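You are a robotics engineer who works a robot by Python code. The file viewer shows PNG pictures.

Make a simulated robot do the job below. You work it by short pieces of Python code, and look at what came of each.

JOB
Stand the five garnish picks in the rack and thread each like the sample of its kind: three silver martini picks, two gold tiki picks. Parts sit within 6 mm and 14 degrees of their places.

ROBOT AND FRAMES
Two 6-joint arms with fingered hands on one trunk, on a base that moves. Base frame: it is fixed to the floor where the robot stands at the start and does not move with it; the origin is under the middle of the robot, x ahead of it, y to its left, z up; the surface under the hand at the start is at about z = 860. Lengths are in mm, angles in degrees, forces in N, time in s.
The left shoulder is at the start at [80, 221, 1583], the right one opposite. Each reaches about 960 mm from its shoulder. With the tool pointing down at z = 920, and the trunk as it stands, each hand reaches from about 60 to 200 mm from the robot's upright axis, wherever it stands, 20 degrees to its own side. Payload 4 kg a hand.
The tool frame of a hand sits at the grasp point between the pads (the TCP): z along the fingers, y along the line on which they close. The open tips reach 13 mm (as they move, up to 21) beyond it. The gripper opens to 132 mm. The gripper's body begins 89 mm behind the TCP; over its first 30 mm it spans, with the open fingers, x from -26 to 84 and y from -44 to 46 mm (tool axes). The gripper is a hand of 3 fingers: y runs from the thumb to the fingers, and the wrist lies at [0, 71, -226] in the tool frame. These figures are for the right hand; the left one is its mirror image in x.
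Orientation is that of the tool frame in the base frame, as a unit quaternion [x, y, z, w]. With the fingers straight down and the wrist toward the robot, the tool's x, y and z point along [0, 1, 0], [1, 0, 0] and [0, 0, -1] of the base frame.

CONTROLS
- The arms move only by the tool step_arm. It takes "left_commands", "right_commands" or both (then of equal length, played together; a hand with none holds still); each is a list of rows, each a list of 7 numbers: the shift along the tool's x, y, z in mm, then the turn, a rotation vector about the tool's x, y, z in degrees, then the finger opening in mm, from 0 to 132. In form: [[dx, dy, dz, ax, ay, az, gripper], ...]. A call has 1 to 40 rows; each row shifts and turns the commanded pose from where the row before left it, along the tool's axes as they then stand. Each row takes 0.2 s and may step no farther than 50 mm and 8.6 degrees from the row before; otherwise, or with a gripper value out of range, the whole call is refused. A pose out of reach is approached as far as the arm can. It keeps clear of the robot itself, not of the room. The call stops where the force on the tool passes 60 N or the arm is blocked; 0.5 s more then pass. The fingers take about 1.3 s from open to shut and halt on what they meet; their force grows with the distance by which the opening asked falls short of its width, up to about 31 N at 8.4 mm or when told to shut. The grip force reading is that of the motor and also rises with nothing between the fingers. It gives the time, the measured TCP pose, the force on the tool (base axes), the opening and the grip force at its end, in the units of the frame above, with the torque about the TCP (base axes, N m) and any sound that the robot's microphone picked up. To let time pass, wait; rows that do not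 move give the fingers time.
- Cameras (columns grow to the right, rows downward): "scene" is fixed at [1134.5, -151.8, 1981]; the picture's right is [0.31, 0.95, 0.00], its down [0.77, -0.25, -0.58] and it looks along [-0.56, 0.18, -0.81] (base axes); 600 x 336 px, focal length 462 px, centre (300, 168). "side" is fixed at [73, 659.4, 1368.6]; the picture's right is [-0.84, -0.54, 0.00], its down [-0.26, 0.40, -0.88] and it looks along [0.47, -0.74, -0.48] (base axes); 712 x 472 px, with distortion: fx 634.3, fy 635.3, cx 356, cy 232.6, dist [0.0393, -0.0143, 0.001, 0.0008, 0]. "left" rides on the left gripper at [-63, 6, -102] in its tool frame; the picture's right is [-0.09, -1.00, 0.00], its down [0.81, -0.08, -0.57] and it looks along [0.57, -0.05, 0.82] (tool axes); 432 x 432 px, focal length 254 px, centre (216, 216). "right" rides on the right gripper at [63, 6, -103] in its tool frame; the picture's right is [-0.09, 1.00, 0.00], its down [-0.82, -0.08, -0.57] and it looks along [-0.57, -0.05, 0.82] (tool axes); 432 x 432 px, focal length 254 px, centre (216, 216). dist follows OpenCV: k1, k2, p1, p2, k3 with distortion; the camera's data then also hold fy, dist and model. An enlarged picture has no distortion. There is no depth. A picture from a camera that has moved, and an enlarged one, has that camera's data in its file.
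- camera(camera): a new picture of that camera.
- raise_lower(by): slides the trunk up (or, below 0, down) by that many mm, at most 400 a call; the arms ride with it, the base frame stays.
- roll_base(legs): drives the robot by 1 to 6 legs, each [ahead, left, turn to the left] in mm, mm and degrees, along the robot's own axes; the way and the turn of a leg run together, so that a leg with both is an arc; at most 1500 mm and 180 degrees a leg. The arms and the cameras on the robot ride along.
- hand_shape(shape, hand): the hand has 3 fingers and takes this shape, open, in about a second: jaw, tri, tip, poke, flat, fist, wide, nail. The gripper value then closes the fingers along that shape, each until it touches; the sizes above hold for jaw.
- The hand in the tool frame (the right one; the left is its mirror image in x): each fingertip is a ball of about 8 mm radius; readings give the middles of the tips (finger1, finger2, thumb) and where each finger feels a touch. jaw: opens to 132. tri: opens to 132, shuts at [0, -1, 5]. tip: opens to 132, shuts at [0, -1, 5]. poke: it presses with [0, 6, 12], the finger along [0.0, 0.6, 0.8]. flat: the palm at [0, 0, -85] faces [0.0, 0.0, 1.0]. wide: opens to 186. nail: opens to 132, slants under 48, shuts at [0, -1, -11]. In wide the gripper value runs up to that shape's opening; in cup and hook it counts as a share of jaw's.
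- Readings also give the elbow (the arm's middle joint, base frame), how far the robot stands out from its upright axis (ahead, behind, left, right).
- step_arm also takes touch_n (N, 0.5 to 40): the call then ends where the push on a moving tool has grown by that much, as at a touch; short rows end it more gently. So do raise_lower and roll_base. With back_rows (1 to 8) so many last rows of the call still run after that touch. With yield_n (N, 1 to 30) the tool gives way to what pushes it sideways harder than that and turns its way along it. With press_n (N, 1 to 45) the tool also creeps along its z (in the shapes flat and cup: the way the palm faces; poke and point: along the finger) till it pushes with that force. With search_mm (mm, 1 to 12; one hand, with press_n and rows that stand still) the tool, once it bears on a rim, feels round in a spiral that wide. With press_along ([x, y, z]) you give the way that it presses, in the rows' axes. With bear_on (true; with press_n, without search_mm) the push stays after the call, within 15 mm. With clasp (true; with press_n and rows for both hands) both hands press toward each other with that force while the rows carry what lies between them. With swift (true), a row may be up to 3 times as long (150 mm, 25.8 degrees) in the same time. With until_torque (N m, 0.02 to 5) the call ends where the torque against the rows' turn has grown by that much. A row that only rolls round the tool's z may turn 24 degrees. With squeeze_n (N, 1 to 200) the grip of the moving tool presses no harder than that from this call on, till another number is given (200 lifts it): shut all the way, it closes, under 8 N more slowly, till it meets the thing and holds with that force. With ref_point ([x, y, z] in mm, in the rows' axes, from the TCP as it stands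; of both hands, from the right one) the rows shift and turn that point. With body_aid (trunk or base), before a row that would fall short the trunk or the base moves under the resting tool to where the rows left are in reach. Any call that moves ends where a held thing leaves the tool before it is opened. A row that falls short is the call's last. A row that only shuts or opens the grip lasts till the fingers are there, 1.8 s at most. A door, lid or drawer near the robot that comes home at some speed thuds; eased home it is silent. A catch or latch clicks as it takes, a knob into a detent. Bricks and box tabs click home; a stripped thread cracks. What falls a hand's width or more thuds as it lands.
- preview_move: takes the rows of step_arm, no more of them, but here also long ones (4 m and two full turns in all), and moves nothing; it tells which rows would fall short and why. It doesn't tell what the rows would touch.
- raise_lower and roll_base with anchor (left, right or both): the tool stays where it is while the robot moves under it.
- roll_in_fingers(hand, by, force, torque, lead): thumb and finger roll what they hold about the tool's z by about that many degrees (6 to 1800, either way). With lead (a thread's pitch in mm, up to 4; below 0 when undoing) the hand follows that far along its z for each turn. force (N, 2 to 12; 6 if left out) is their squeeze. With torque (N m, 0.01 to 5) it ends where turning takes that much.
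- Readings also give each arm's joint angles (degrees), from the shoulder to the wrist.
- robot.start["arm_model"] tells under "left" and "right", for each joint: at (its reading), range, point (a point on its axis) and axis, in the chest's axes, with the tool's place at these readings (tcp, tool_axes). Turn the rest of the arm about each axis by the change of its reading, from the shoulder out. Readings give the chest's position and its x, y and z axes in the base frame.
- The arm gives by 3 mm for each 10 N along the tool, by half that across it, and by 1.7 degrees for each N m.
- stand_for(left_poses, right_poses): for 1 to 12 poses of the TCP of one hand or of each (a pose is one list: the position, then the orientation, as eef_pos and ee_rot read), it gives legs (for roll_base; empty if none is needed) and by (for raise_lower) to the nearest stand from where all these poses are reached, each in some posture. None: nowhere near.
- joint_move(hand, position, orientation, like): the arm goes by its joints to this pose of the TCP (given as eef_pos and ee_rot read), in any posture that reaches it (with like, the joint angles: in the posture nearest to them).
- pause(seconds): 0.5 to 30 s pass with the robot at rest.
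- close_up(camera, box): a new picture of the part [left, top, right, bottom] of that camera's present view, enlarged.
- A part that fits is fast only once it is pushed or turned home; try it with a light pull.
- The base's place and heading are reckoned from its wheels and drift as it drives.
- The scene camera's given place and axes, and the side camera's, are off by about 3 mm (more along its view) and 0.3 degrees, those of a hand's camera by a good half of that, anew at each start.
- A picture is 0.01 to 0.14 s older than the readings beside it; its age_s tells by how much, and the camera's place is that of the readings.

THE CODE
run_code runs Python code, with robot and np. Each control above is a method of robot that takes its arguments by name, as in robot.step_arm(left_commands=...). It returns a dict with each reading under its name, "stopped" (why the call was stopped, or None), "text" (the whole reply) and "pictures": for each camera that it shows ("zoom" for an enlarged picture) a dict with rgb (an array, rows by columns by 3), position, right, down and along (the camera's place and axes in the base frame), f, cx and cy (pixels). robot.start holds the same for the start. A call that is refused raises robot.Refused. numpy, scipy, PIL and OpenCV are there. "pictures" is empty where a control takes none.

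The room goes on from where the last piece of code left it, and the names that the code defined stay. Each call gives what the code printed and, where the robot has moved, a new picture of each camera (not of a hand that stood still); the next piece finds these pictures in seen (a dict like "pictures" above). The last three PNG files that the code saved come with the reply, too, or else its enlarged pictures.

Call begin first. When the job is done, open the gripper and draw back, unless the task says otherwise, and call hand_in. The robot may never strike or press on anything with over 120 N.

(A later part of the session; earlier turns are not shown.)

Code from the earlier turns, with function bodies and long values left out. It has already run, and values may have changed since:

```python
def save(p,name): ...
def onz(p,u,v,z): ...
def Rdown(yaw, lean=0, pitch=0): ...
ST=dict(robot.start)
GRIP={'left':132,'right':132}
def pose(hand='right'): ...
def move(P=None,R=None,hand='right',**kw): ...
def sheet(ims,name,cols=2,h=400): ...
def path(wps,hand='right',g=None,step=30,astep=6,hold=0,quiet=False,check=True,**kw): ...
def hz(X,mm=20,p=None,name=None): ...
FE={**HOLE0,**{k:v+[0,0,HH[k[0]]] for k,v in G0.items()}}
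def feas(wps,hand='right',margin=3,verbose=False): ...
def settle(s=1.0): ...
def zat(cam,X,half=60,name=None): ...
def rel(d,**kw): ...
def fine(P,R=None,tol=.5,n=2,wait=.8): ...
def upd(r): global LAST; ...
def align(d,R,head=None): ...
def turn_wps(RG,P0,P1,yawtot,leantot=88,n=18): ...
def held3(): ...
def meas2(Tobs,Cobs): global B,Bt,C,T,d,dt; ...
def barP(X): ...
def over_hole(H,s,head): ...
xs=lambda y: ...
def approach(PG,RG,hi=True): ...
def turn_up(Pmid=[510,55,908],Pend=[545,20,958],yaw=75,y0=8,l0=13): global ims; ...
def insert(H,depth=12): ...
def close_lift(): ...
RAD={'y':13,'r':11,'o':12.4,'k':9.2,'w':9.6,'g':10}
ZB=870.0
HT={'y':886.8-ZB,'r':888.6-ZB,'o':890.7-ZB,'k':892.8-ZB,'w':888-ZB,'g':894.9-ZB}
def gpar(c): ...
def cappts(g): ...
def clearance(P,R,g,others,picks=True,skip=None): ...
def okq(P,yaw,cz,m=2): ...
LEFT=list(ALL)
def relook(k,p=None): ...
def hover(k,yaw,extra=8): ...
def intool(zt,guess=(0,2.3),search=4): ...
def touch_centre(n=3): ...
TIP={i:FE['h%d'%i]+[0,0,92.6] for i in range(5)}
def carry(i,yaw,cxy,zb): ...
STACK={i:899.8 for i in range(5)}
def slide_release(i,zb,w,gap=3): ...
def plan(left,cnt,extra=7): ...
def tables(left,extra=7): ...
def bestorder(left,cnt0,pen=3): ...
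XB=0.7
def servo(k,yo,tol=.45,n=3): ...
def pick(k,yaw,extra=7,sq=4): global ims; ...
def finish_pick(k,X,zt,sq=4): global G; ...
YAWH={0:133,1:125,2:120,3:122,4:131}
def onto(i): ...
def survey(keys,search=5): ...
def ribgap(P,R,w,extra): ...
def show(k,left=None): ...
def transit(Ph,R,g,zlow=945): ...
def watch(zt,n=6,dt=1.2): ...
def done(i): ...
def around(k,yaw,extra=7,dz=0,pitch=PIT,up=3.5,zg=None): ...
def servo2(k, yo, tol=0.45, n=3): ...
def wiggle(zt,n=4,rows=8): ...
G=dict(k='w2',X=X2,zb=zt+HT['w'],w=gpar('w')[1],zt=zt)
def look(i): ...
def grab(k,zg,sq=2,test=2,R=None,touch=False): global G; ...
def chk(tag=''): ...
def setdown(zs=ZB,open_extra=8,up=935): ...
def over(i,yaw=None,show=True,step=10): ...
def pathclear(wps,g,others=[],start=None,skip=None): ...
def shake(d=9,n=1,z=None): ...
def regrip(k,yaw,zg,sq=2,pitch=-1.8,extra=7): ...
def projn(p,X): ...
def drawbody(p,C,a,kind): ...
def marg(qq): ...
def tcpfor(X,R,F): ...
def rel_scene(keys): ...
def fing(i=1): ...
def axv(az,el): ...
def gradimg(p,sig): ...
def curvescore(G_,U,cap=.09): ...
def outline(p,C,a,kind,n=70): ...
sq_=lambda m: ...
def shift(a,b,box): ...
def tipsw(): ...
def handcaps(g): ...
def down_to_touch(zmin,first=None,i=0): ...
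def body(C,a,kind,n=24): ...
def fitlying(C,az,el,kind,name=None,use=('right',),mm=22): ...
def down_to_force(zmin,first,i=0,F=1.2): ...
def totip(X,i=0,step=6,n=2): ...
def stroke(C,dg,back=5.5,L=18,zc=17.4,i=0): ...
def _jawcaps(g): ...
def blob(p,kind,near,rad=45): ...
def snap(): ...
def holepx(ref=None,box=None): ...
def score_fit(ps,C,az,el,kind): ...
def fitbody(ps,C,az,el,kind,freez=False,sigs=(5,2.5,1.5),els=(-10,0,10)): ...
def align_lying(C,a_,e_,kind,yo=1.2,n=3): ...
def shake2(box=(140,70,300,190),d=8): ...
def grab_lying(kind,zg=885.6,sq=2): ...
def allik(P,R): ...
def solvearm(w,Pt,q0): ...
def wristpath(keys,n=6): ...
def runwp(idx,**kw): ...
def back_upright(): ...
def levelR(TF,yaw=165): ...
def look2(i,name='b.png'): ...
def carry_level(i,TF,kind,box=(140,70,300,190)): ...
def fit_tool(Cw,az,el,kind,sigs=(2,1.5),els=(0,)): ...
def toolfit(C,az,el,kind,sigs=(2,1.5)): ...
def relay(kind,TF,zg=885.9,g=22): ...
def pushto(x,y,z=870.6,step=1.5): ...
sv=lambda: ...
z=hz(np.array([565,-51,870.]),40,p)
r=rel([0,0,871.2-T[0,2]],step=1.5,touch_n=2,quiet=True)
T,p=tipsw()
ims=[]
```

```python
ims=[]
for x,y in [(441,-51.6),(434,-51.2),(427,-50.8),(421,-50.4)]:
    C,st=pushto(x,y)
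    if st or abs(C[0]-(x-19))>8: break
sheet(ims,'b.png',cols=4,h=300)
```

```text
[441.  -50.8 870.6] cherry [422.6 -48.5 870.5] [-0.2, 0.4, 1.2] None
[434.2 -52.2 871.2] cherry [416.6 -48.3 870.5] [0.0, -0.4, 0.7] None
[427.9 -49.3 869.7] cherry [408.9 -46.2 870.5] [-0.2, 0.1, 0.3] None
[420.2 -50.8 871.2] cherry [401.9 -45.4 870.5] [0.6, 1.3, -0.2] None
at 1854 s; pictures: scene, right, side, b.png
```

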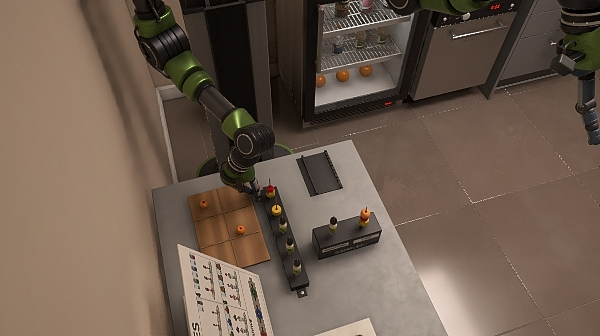

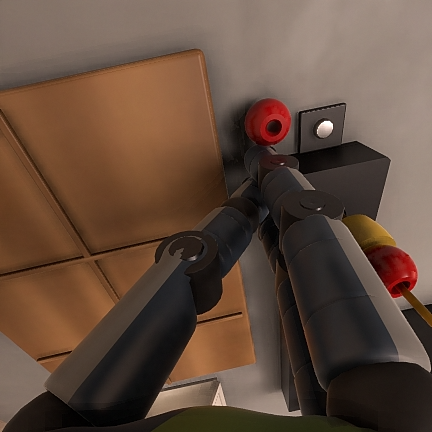

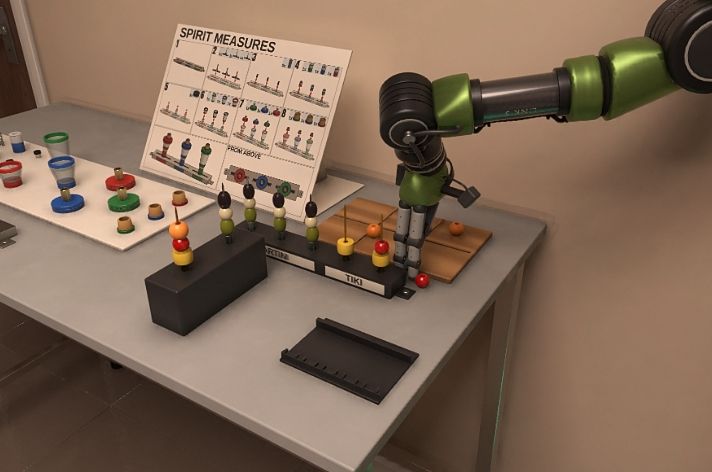

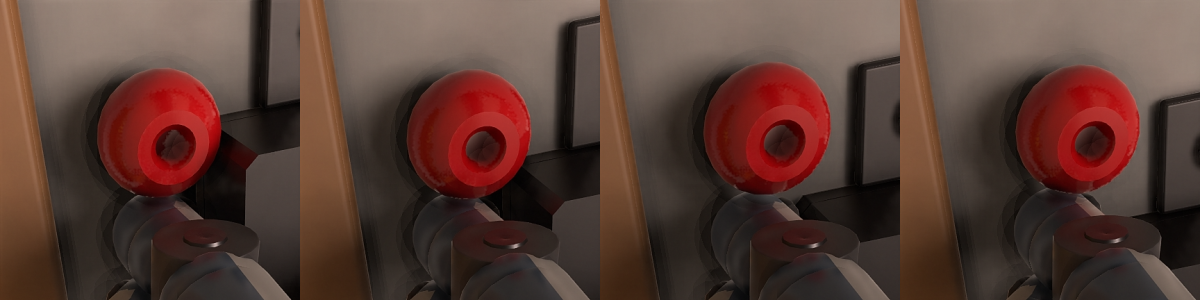

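```python
ims=[]
for x,y in [(413,-50.2),(406,-49.5),(400,-49)]:
    C,st=pushto(x,y)
    if st or abs(C[0]-(x-19))>8: break
T,p=tipsw()
rel([5,-2,0],step=1,quiet=True); settle(1); rel([0,-2,25],step=4,quiet=True); settle(.8)
T,p=tipsw(); C=blob(p,'r',np.array([C[0],C[1],870.]),45); print(C)
ims.append(hz(C,22,p)['rgb']); ims.append(sq_(zat('side',C,22)['rgb']))
sheet(ims,'b.png',cols=5,h=300)
```

```text
[413.4 -49.8 870.5] cherry [396.3 -42.9 870.5] [-0.3, 0.2, 0.3] None
[405.7 -50.  870.3] cherry [389.3 -41.1 870.5] [0.6, -0.6, -0.4] None
[401.5 -49.5 870.1] cherry [385.5 -40.1 870.5] [-0.9, 0.0, 0.1] None
[384.7 -40.  870. ]
at 1865 s; pictures: scene, right, side, b.png
```

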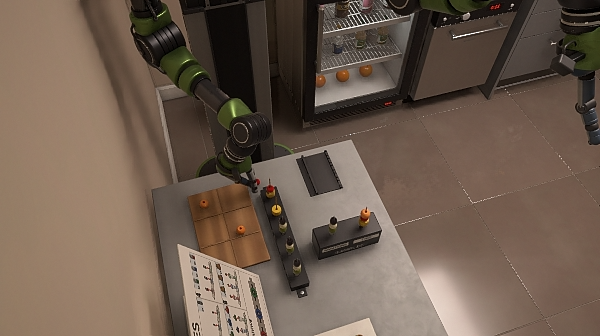

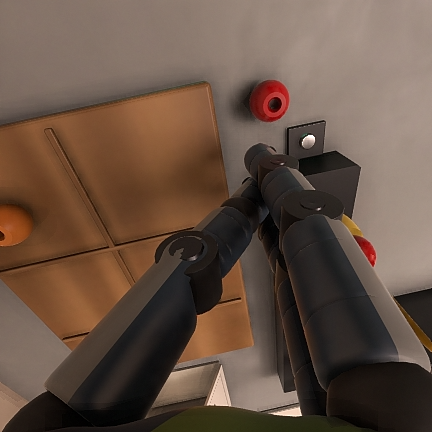

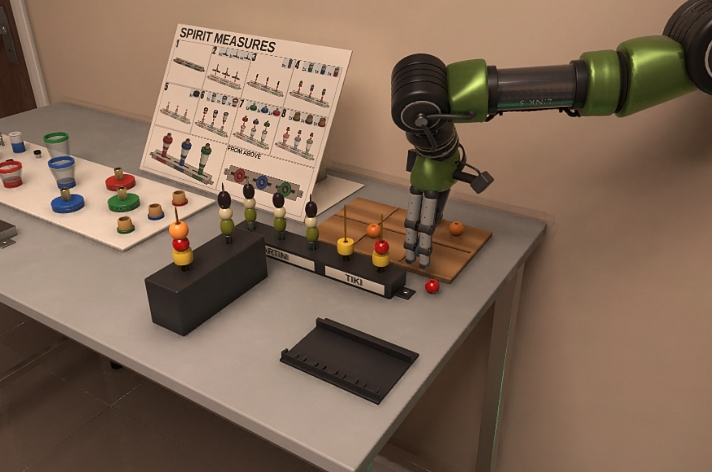

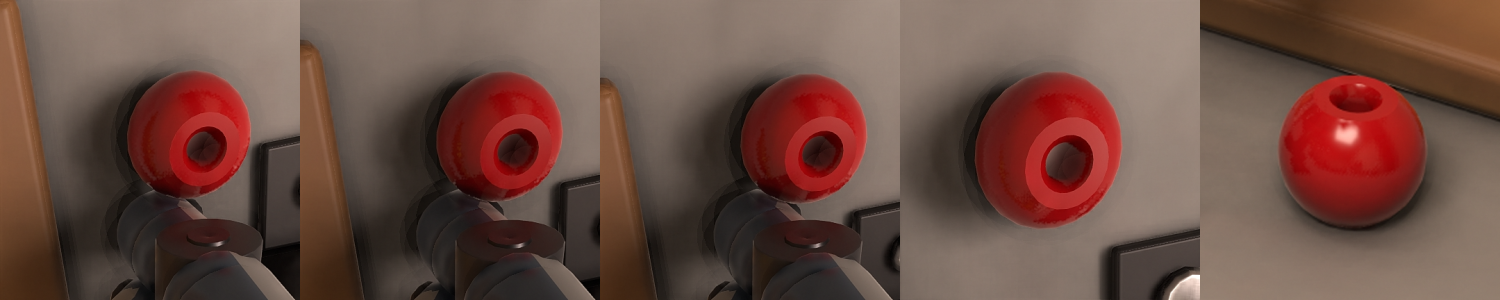

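```python
FE['r1']=np.array([C[0],C[1],878.6]); B=survey(['r1'],4); print(B)
if 'r1' in B: FE['r1']=B['r1']
P=pose()[0]
wps=[([P[0]-5,P[1]-20,960],None),([405,-100,1012],Rdown(140))]
print(feas(wps,margin=1),pathclear(wps,'flat',['o1','o2']))
path(wps,step=18,astep=5,quiet=True)
GRIP['right']=132; upd(robot.hand_shape(shape='jaw',hand='right')); settle(.5)
yo,w=gpar('r'); move(g=w+7,quiet=True); settle(.5)
for yaw in [125,135,140,145,150]:
    R=Rdown(yaw,0,-1.8); Pg=np.r_[FE['r1'][:2],875.7]-R@np.array([XB,yo+.6,0])*[1,1,0]
    print(yaw,clearance(Pg,R,w+7,[]),feas([(Pg+[0,0,70],R),(Pg,R)],margin=1),'thumb',Pg+R@np.array(ST['right_fingertips'][2]))
```

```text
r1 [ 0.4 -0.2  0. ] 0.28 | 
{'r1': array([385.1, -40.2, 878.6])}
True (15.7, 'rack', [414.0, -84.0, 915.0])
125 (np.float64(22.554602563440106), 'rack') True thumb [398.2 -59.  870.6]
135 (np.float64(18.102148226397933), 'rack') True thumb [401.2 -56.4 870.6]
140 (np.float64(15.627699118308488), 'rack') True thumb [402.6 -54.9 870.6]
145 (np.float64(12.807425949512378), 'rack') True thumb [403.8 -53.4 870.6]
150 (np.float64(9.904540771839134), 'rack') True thumb [404.9 -51.7 870.6]
at 1873 s; pictures: scene, right, side, 3298_zoom.png
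```

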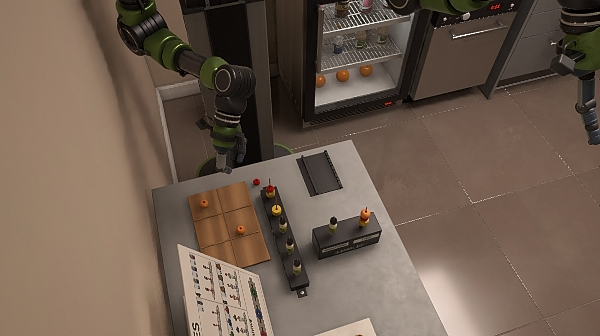

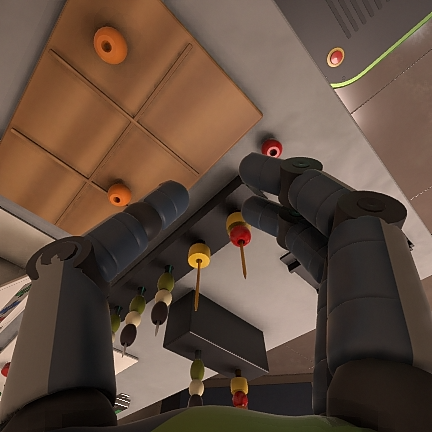

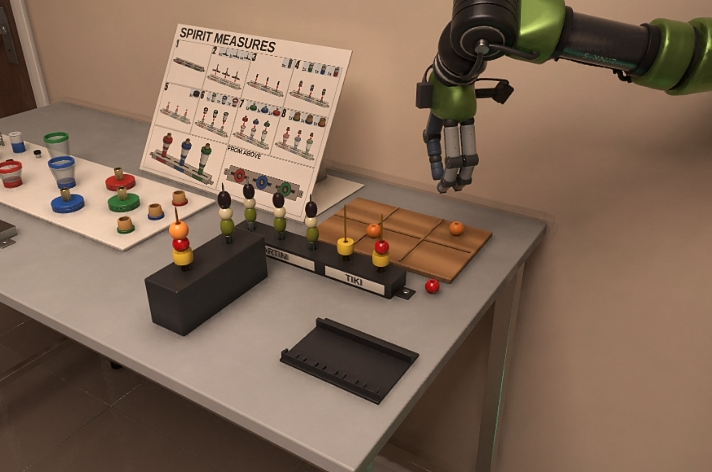

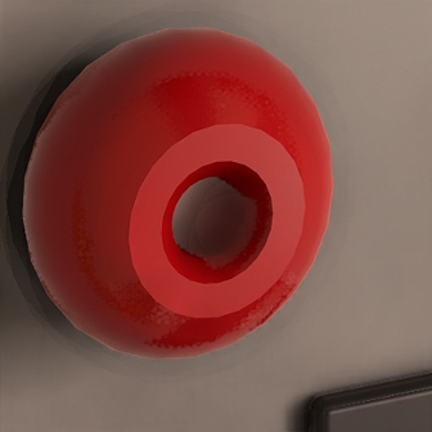

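```python
R=Rdown(142,0,-1.8)
wps=[([388,-45,945],R)]
print(feas(wps,margin=1),pathclear(wps,w+7,['o1','o2']))
path(wps,step=15,quiet=True)
regrip('r1',142,875.7)
```

```text
True (42.2, 'h0', [388.0, -45.0, 945.0])
  servo z 899.6 err [-2.2  0.4] r 3.8 s 0.28
  servo z 898.4 err [-0.3 -0.9] r 3.7 s 0.28
  servo z 898.8 err [0.5 0.3] r 3.8 s 0.28
  servo z 879.1 err [-0.3  0.7] r 3.7 s 0.28
  servo z 879.0 err [0.2 0.5] r 3.7 s 0.28
  at [387.7 -41.8 875.1] touch None [-0.2, -0.1, 0.0] [ 1.   3.2 -3.5]
  shut [ 0.8  3.1 -3.5]
tips [[12.6, 14.4, 4.9], [-12.2, 15.3, 5.1], [-0.1, -15.4, 3.9]] touch [[6.2, 10.2, 5.7], [-7.7, 10.5, 6.0], [0.9, -8.4, 6.5]] gf 2.0 w 12.6
  t 1.8 [0.8 3.1] s 0.28 z 879.3 w 12.6 gf 2.2 True
  G {'k': 'r1', 'X': array([ 0.8,  3.1, -3.5]), 'zb': np.float64(15.112611240886322), 'w': np.float64(17.830919862656238), 'zt': np.float64(-3.4873887591137005), 'pitch': -2.2024243971662325, 'off': array([0.1, 0. , 0. ])}
at 1890 s; pictures: scene, right, side, a.png
```

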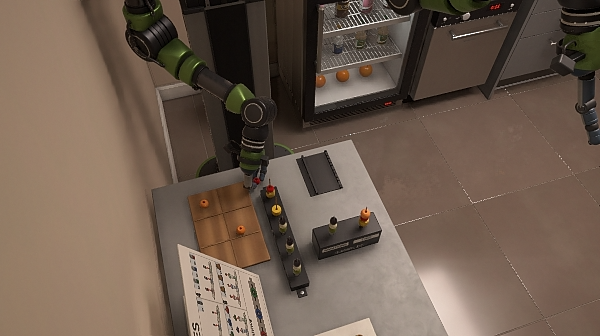

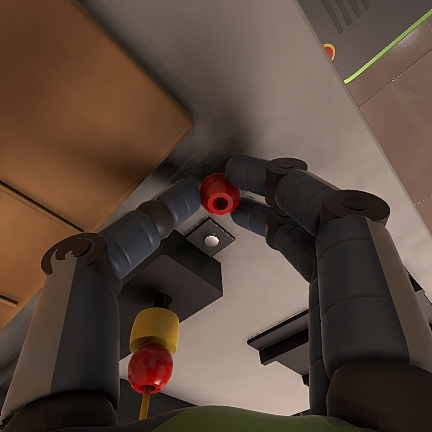

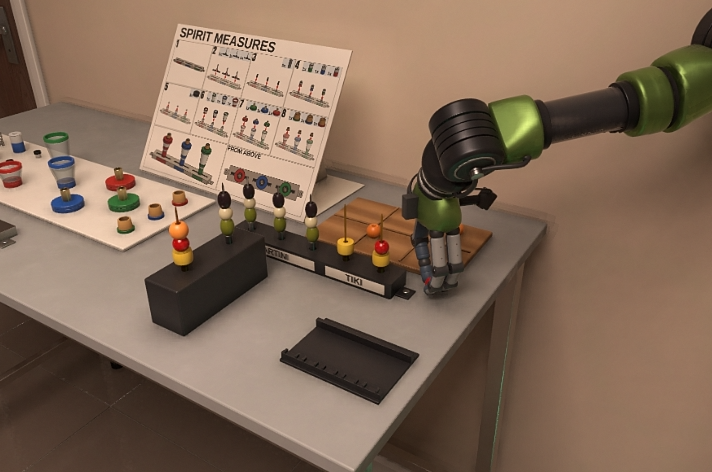

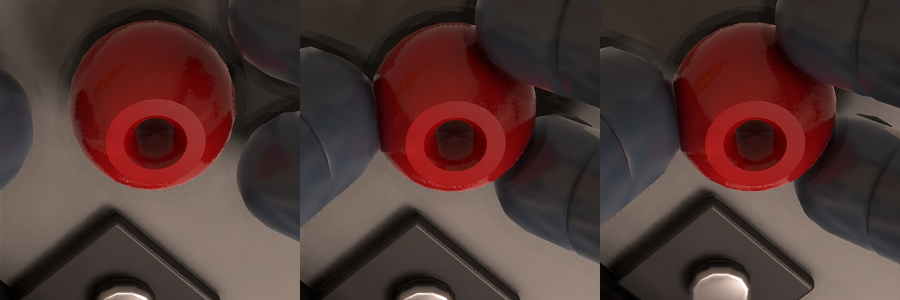

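```python
rel([0,0,8],step=2,quiet=True); chk('lift')
m=shake(d=8,n=2)
```

```text
lift t 1891.0 [0.76 3.14] s 0.28 z 888.5 w 12.6 [[12.6, 14.4, 4.9], [-12.2, 15.3, 5.1], [-0.1, -15.4, 3.9]] True
  s0 t 1891.0 [0.76 3.14] s 0.28 z 888.5 w 12.6 [[12.6, 14.4, 4.9], [-12.2, 15.3, 5.1], [-0.1, -15.4, 3.9]] True
[0.76 3.14] [0.76 3.14] [0.76 3.14] [0.76 3.14] [0.76 3.14] [0.76 3.14] [0.76 3.14] [0.76 3.14] [0.76 3.14] [0.76 3.14]  max 0.00
tips [[12.6, 14.4, 4.9], [-12.2, 15.3, 5.1], [-0.1, -15.4, 3.9]] touch [[6.2, 9.6, 5.4], [-8.3, 10.4, 6.1], [0.9, -8.9, 5.7]] gf 2.3 w 12.6
at 1899 s; pictures: scene, right, side, 3359_zoom.png, 3361_zoom.png, 3363_zoom.png
```

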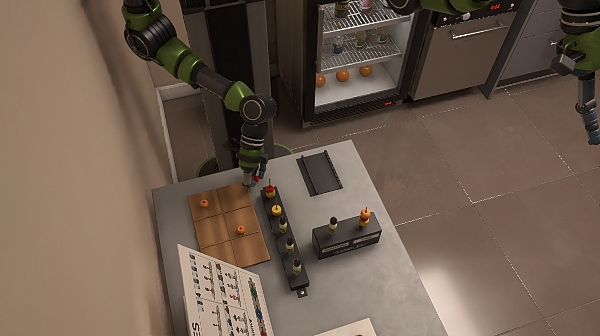

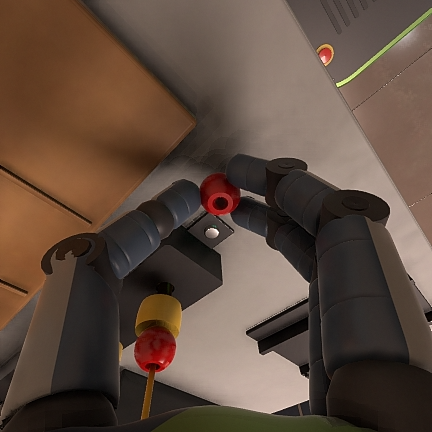

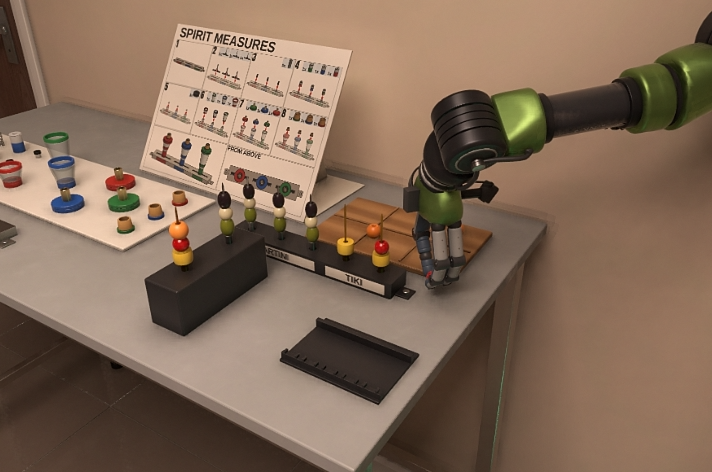

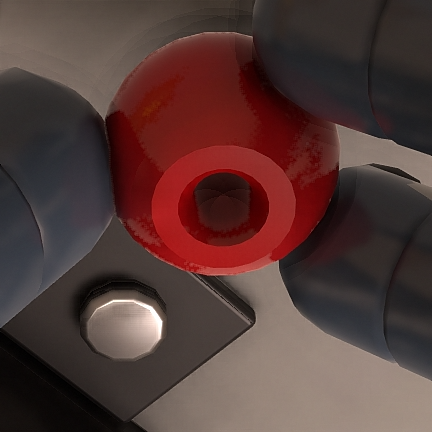

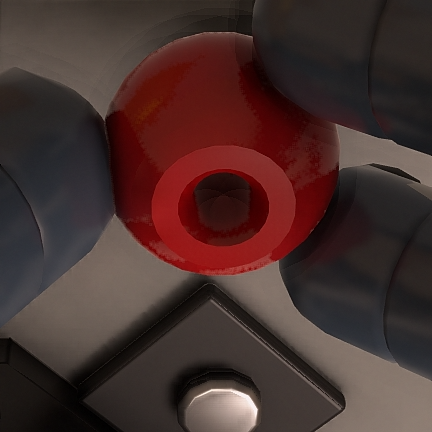

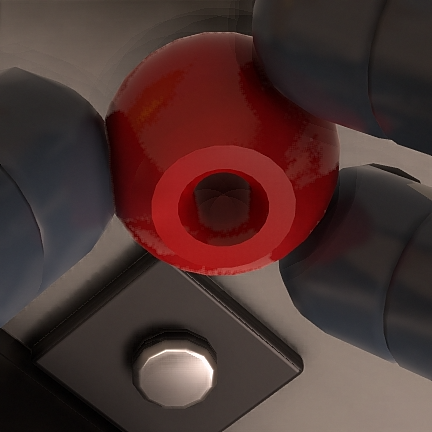

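```python
def carry(i,low,show=True):
    R=Rdown(YAWH[i],0,G['pitch']); X=G['X']; H=HT[G['k'][0]]; off=np.array(G['off'])
    Pt=TIP[i]+[0,0,3+H]-R@(X+off); zc=Pt[2]+6
    L=low[-1]
    legs=[[(l,R)] for l in low]+[[([L[0],L[1],L[2]+35],R)],[([L[0],L[1],zc],R)],[([Pt[0],Pt[1],zc],R)]]
    wps=sum(legs,[])+[(Pt,R)]
    oth=[k for k in LEFT if k!=G['k']]
    c=pathclear(wps[:-1],14,oth); print(Pt,c)
    assert feas(wps,margin=1) and c[0]>3
    for j,l in enumerate(legs):
        path(l,step=7,astep=2.5,quiet=True); chk('  leg%d'%j)
    path(wps[-1:],step=3,quiet=True); X2=chk('  over')
    Pt=TIP[i]+[0,0,3+H]-R@((X+X2)/2+off)
    Pe,Re,p=fine(Pt,None,tol=.8,n=2,wait=.6); print('  aim',Pt,'at',Pe)
    if show: look(i)
path([([392,-75,893],None)],step=6,quiet=True); chk('south')
carry(1,[[420,-95,895],[490,-85,897]])
```

```text
south t 1901.0 [0.76 3.14] s 0.28 z 894.2 w 12.6 [[12.6, 14.4, 4.9], [-12.2, 15.3, 5.1], [-0.1, -15.4, 3.9]] True
[517.8 -17.5 996.4] (8.2, 'h0', [472.0, -88.0, 896.0])
  leg0 t 1902.9 [0.76 3.14] s 0.28 z 894.2 w 12.6 [[12.6, 14.4, 4.9], [-12.2, 15.3, 5.1], [-0.1, -15.4, 3.9]] True
  leg1 t 1905.4 [0.76 3.14] s 0.28 z 897.0 w 12.6 [[12.6, 14.4, 4.9], [-12.2, 15.3, 5.1], [-0.1, -15.4, 3.9]] True
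  leg2 t 1907.0 [0.76 3.14] s 0.28 z 931.0 w 12.6 [[12.6, 14.4, 4.9], [-12.2, 15.3, 5.1], [-0.1, -15.4, 3.9]] True
  leg3 t 1909.8 [0.76 3.14] s 0.28 z 1002.7 w 12.6 [[12.6, 14.4, 4.9], [-12.2, 15.3, 5.1], [-0.1, -15.4, 3.9]] True
  leg4 t 1912.5 [0.76 3.22] s 0.28 z 1002.7 w 12.6 [[12.6, 14.4, 4.9], [-12.2, 15.3, 5.1], [-0.1, -15.4, 3.9]] True
  over t 1913.3 [0.76 3.22] s 0.28 z 998.9 w 12.6 [[12.6, 14.4, 4.9], [-12.2, 15.3, 5.1], [-0.1, -15.4, 3.9]] True
  aim [517.8 -17.5 996.4] at [517.9 -17.4 995.4]
at 1916 s; pictures: scene, right, side, b.png
```

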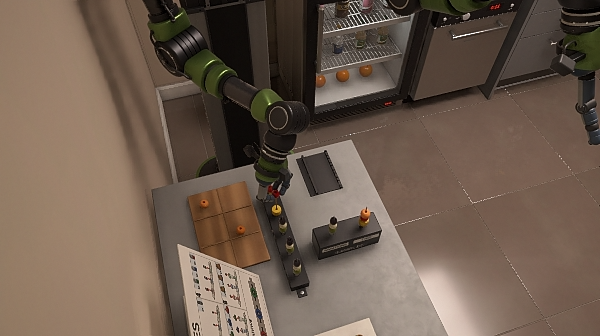

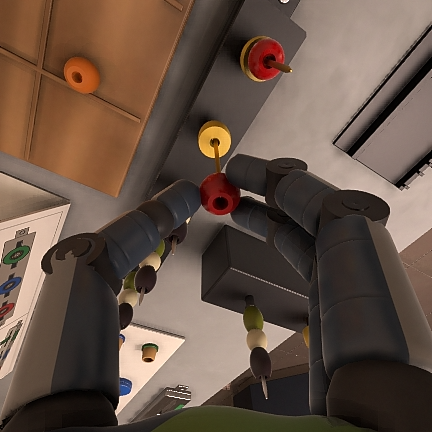

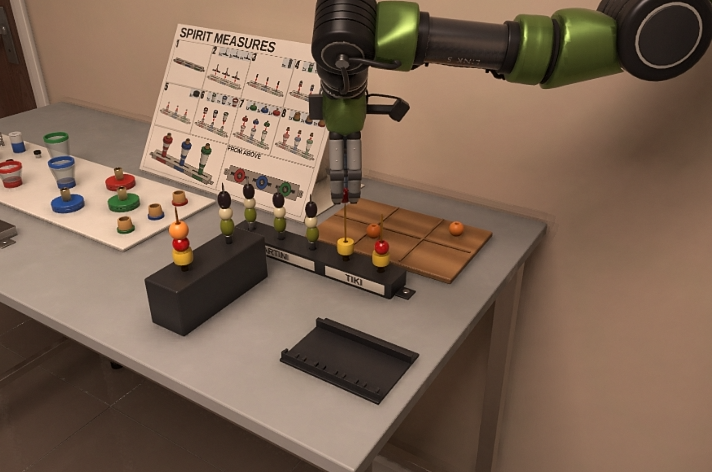

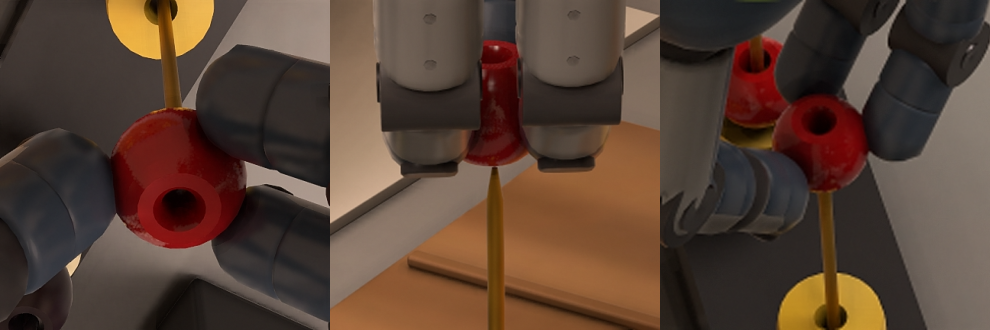

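```python
st,X2=onto(1); print(st,X2,ST['right_wrist_force'])
```

```text
tips [[12.6, 14.4, 4.9], [-12.2, 15.3, 5.1], [-0.1, -15.4, 3.9]] touch [[5.3, 9.2, 6.3], [-8.0, 10.5, 5.5], [1.1, -7.2, 5.8]] gf 2.4 w 12.6
  in tool after [ 0.8  3.2 -3.5] s 0.28
None [ 0.8  3.2 -3.5] [0.0, 0.0, 0.5]
at 1921 s; pictures: scene, right, side, c.png
```

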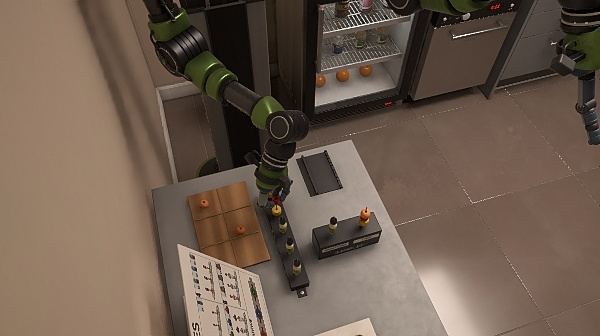

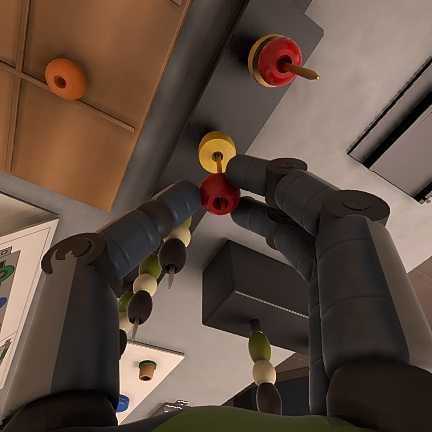

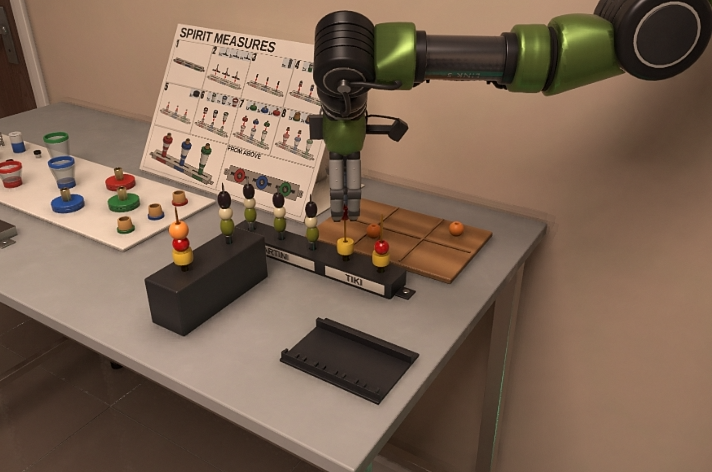

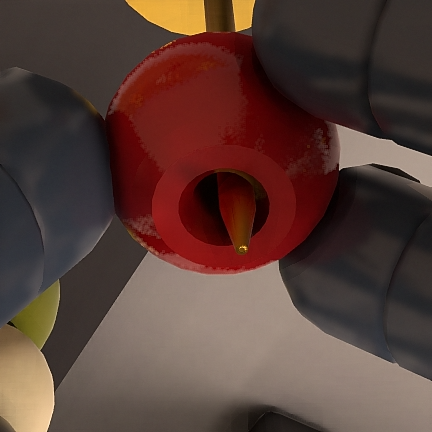

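```python
P,R=pose(); cs=[clearance(np.r_[P[:2],z],R,G['w']+9,[],skip=1) for z in [970,955,945,934]]; print(cs)
assert min(c[0] for c in cs)>2
z=done(1); print(STACK,LEFT,pose()[0])
b=zat('side',TIP[1]-[0,0,45],65); save(b,'b.png')
```

```text
[(np.float64(27.35607884550945), 'h0'), (np.float64(17.16833034449722), 'h0'), (np.float64(15.657817475264686), 'h0'), (np.float64(15.632346434501109), 'h0')]
right P [516.6 -17.9 934.7] z [-0.02, 0.03, -1.0] q [-32, 15, 0, 71, 142, 85, 91] F [1.1, -1.4, 0.0] w 12.6 gf 2.4 chest [6.6, 2.1, 1580.3] t 1923.7
tips [[12.6, 14.4, 4.9], [-12.2, 15.3, 5.1], [-0.1, -15.4, 3.9]] touch [[5.8, 9.9, 5.9], [-8.3, 9.5, 6.4], [0.8, -6.9, 6.7]] gf 2.4 w 12.6
{0: 935.1999999999999, 1: 935.1999999999999, 2: 965.4999999999999, 3: 965.4999999999999, 4: 965.4999999999999} ['o2', 'o1'] [ 518.1  -16.9 1007.2]
at 1927 s; pictures: scene, right, side, b.png
```

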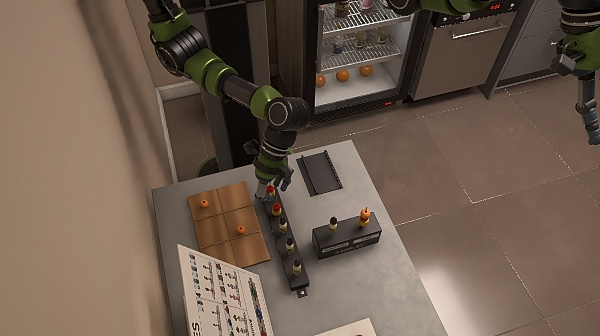

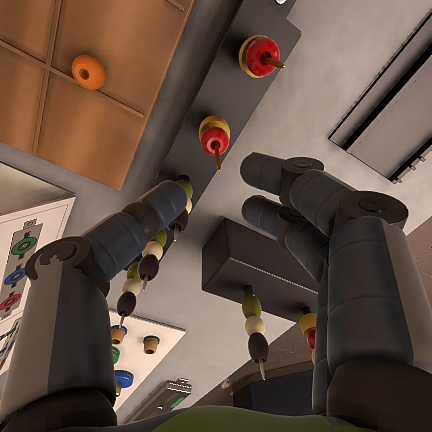

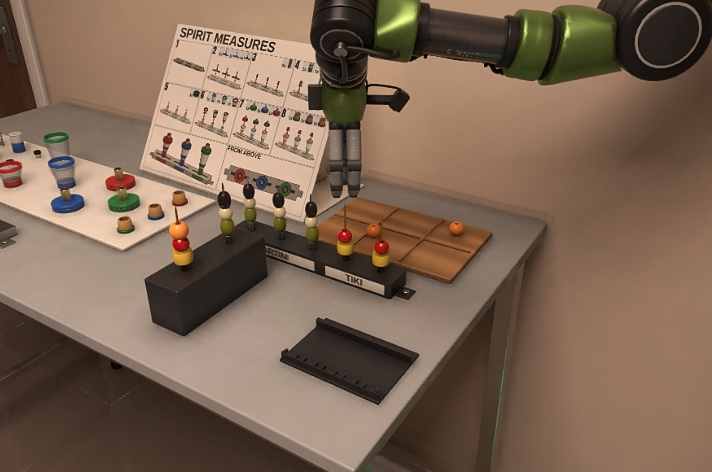

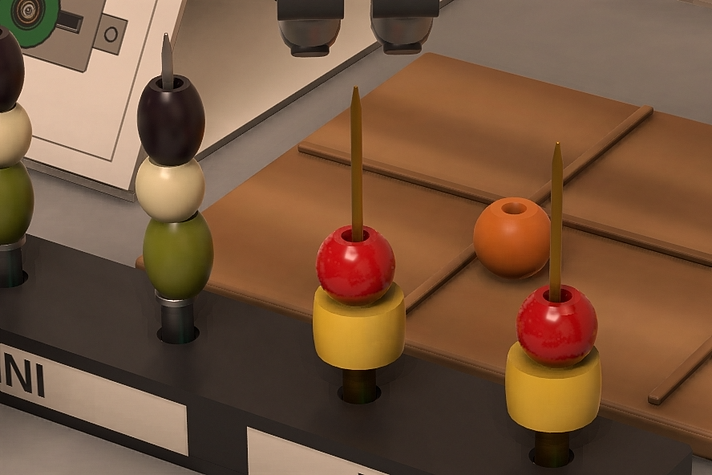

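```python
print(RAD,HT,ZB)
zg,z=around('o2',133,pitch=-1.8,zg=885.7); save(z,'c.png'); print(pose()[0],ST['right_wrist_force'])
```

```text
{'y': 13, 'r': 11, 'o': 12.4, 'k': 9.2, 'w': 9.6, 'g': 10} {'y': 16.799999999999955, 'r': 18.600000000000023, 'o': 20.700000000000045, 'k': 22.799999999999955, 'w': 18.0, 'g': 24.899999999999977} 870.0
  servo z 912.2 err [-0.8  1. ] r 3.8 s 0.28
  servo z 911.8 err [-0.7  0. ] r 3.7 s 0.28
  servo z 911.2 err [ 0.3 -0.2] r 3.7 s 0.28
tips [[12.8, 21.5, 5.3], [-12.6, 22.1, 4.0], [0.5, -22.9, 4.5]] touch None gf 0.1 w 26.9
  servo z 890.0 err [0.8 0.2] r 3.7 s 0.28
  servo z 889.8 err [-0.3 -0.2] r 3.7 s 0.28
[ 421.8 -198.4  889.7] [-0.3, -0.2, -0.3]
at 1939 s; pictures: scene, right, side, c.png
```

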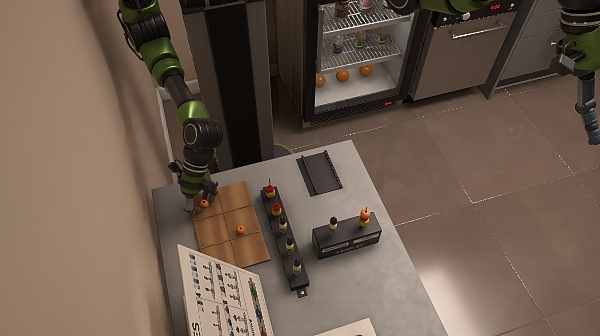

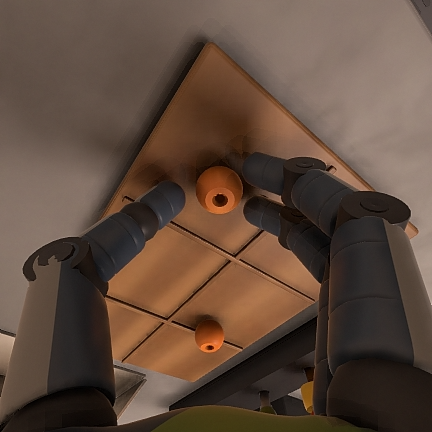

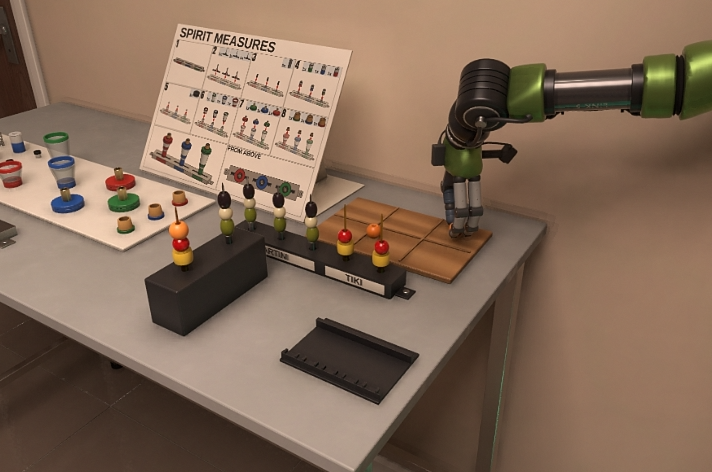

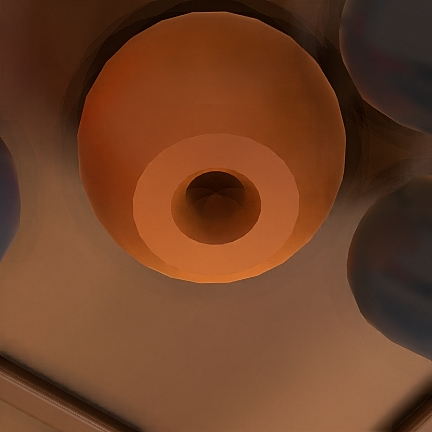

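```python
grab('o2',885.5,sq=2,test=1)
rel([0,0,2],step=2,quiet=True)
m=shake(d=8,n=2)
```

```text
at [ 422.4 -199.1  885.2] touch None [-0.4, -0.1, 0.4] [ 1.7  3.5 -5.5]
  shut [ 0.6  3.6 -5.5]
tips [[11.8, 16.3, 5.6], [-12.2, 17.8, 5.8], [0.1, -16.1, 4.1]] touch [[6.1, 12.2, 6.6], [-6.8, 12.2, 5.8], [1.3, -8.3, 5.0]] gf 2.1 w 14.8
  t 1.6 [0.7 3.6] s 0.28 z 889.8 w 14.7 gf 2.0 True
  G {'k': 'o2', 'X': array([ 0.7,  3.6, -5.5]), 'zb': np.float64(15.188570806419861), 'w': np.float64(20.997272501841024), 'zt': np.float64(-5.511429193580184), 'pitch': -1.8094197733667858, 'off': array([ 0.4, -0. ,  0. ])}
  s0 t 1945.8 [0.68 3.62] s 0.28 z 891.2 w 14.7 [[12.1, 15.8, 5.3], [-12.2, 17.8, 5.8], [0.1, -16.1, 4.1]] True
[0.68 3.62] [0.68 3.62] [0.68 3.62] [0.68 3.62] [0.68 3.62] [0.68 3.62] [0.68 3.62] [0.68 3.62] [0.68 3.62] [0.68 3.62]  max 0.00
tips [[12.1, 15.8, 5.3], [-12.2, 17.8, 5.8], [0.1, -16.1, 4.1]] touch [[6.1, 12.0, 5.8], [-7.3, 10.8, 5.8], [1.1, -9.1, 5.5]] gf 1.7 w 14.7
at 1953 s; pictures: scene, right, side, a.png
```

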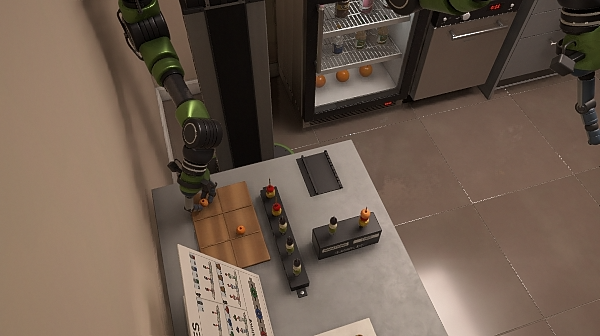

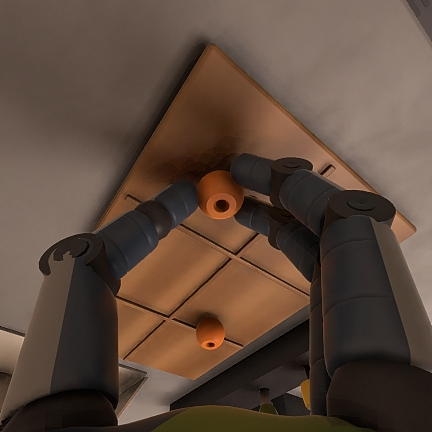

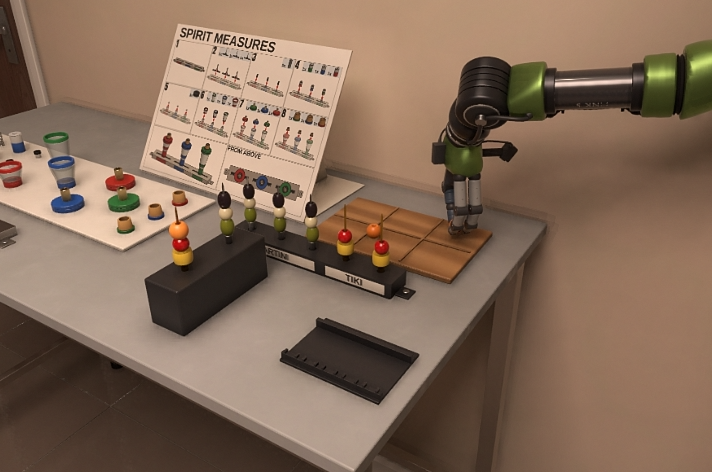

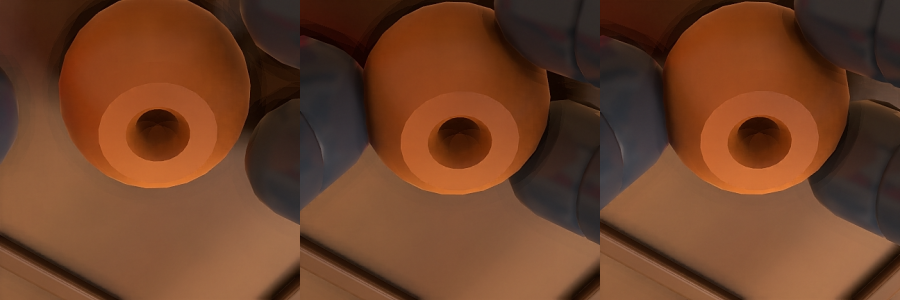

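```python
carry(0,[[424,-190,897],[445,-90,898]])
```

```text
[458.4 -17.2 996.5] (11.8, 'h0', [455.0, -35.0, 1003.0])
  leg0 t 1954.1 [0.68 3.62] s 0.28 z 898.2 w 14.7 [[12.1, 15.8, 5.3], [-12.2, 17.8, 5.8], [0.1, -16.1, 4.1]] True
  leg1 t 1957.5 [0.68 3.62] s 0.28 z 897.6 w 14.7 [[12.1, 15.8, 5.3], [-12.2, 17.8, 5.8], [0.1, -16.1, 4.1]] True
  leg2 t 1959.2 [0.68 3.62] s 0.28 z 933.5 w 14.7 [[12.1, 15.8, 5.3], [-12.2, 17.8, 5.8], [0.1, -16.1, 4.1]] True
  leg3 t 1961.6 [0.76 3.70] s 0.28 z 1001.6 w 14.7 [[12.1, 15.8, 5.3], [-12.2, 17.8, 5.8], [0.1, -16.1, 4.1]] True
  leg4 t 1964.3 [0.76 3.70] s 0.28 z 1004.1 w 14.7 [[12.1, 15.8, 5.3], [-12.2, 17.8, 5.8], [0.1, -16.1, 4.1]] True
  over t 1965.5 [0.76 3.70] s 0.28 z 997.3 w 14.7 [[12.1, 15.8, 5.3], [-12.2, 17.8, 5.8], [0.1, -16.1, 4.1]] True
  aim [458.4 -17.2 996.5] at [459.4 -17.  996.8]
at 1968 s; pictures: scene, right, side, b.png
```

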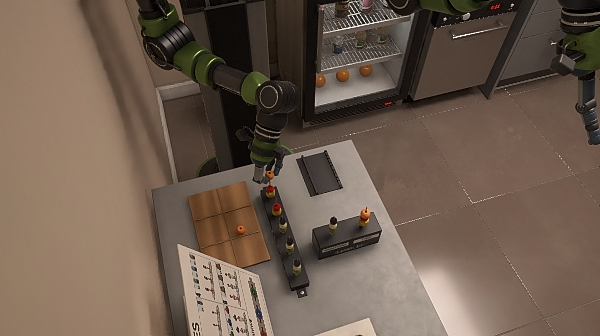

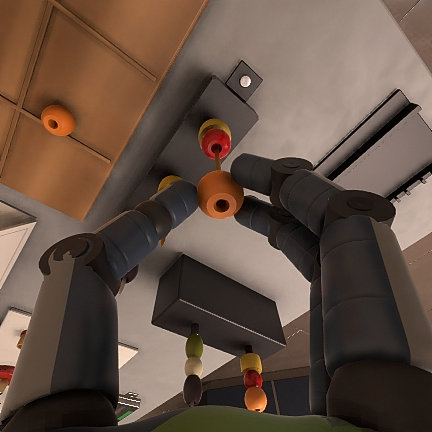

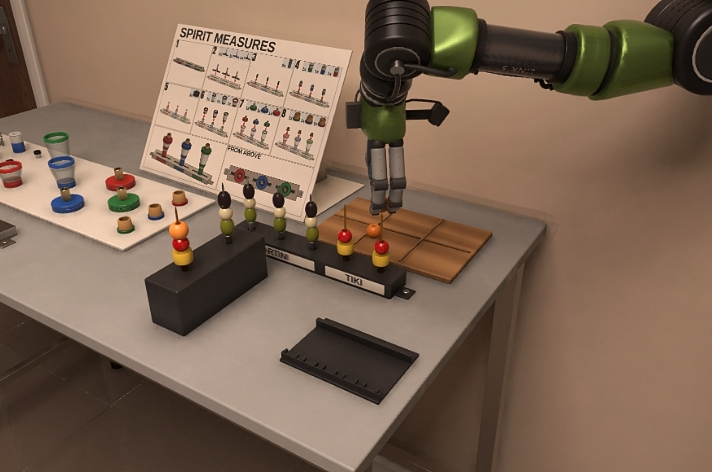

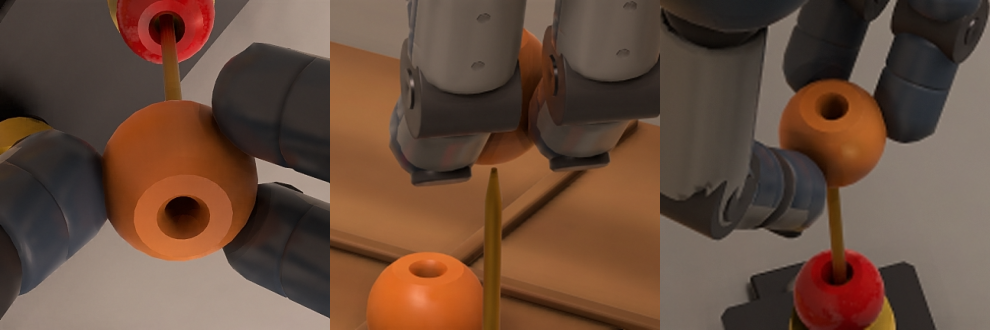

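```python
st,X2=onto(0); print(st,X2,ST['right_wrist_force'])
```

```text
tips [[12.1, 15.8, 5.3], [-12.2, 17.8, 5.8], [0.1, -16.1, 4.1]] touch [[6.2, 12.6, 6.2], [-6.8, 10.8, 6.5], [0.8, -9.1, 5.0]] gf 1.7 w 14.7
  in tool after [ 0.7  3.6 -5.5] s 0.28
None [ 0.7  3.6 -5.5] [0.4, -0.2, 0.2]
at 1973 s; pictures: scene, right, side, c.png
```

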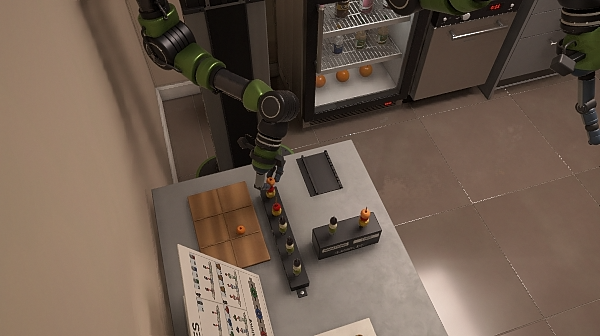

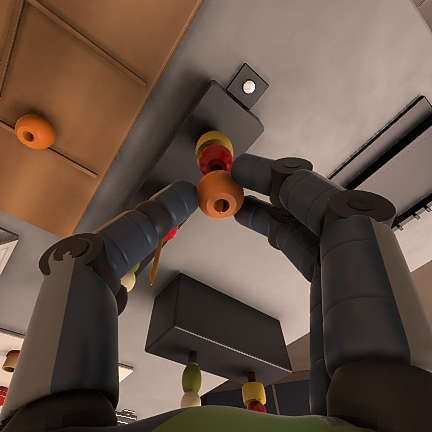

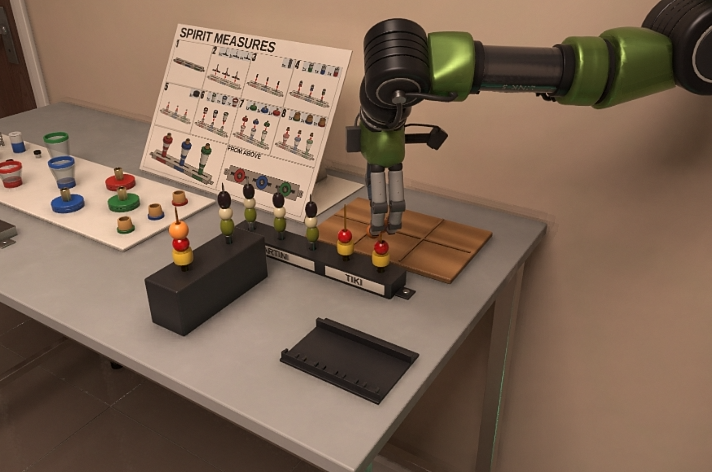

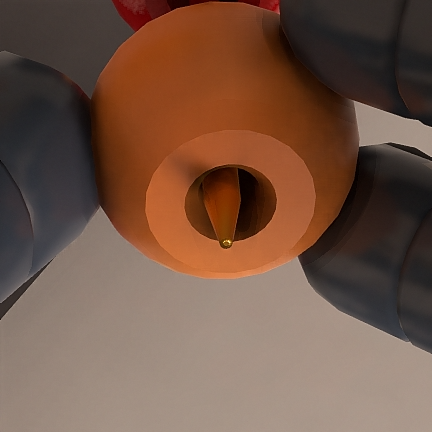

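```python
z=done(0); print(STACK,LEFT,pose()[0])
b=zat('side',TIP[0]-[0,0,45],60); save(b,'b.png')
yo,w=gpar('o')
for yaw in [70,80,90,100,110,125,135,150]:
    R=Rdown(yaw,0,-1.8); Pg=np.r_[FE['o1'][:2],885.5]-R@np.array([XB,yo+.6,0])*[1,1,0]
    tips=[Pg+R@np.array(t) for t in [[12.7,22,5],[-12.7,22,5],[0,-23,4.5]]]
    nails=[Pg+R@np.array(t) for t in [[12.7,26,14],[-12.7,26,14],[0,-27,14]]]
    print(yaw,clearance(Pg,R,w+7,[]),np.round(tips,0)[:,:2].tolist())
```

```text
right P [458.3 -16.4 954. ] z [-0.02, 0.02, -1.0] q [-37, 5, 0, 87, 142, 88, 84] F [-0.1, 0.1, 0.0] w 14.7 gf 2.5 chest [5.0, 1.5, 1579.9] t 1974.8
tips [[12.1, 15.8, 5.3], [-12.2, 17.8, 5.8], [0.1, -16.1, 4.1]] touch [[5.6, 12.1, 7.4], [-7.2, 10.9, 6.3], [0.7, -8.2, 5.2]] gf 2.5 w 14.7
{0: 955.9, 1: 935.1999999999999, 2: 965.4999999999999, 3: 965.4999999999999, 4: 965.4999999999999} ['o1'] [ 457.4  -16.4 1010.4]
70 (np.float64(35.97647164454405), 'rack') [[524.0, -99.0], [548.0, -108.0], [521.0, -146.0]]
80 (np.float64(36.29016101043706), 'rack') [[520.0, -100.0], [545.0, -105.0], [525.0, -147.0]]
90 (np.float64(36.78193140814445), 'h1') [[517.0, -102.0], [542.0, -102.0], [530.0, -147.0]]
100 (np.float64(36.05498038687127), 'rack') [[514.0, -104.0], [539.0, -100.0], [534.0, -146.0]]
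110 (np.float64(35.51355482535845), 'rack') [[511.0, -107.0], [535.0, -98.0], [538.0, -145.0]]
125 (np.float64(36.74812046275759), 'rack') [[508.0, -112.0], [529.0, -98.0], [544.0, -142.0]]
135 (np.float64(38.90456446606979), 'rack') [[507.0, -116.0], [525.0, -98.0], [548.0, -139.0]]
150 (np.float64(43.99460553733192), 'rack') [[506.0, -122.0], [519.0, -100.0], [552.0, -133.0]]
at 1978 s; pictures: scene, right, side, b.png
```

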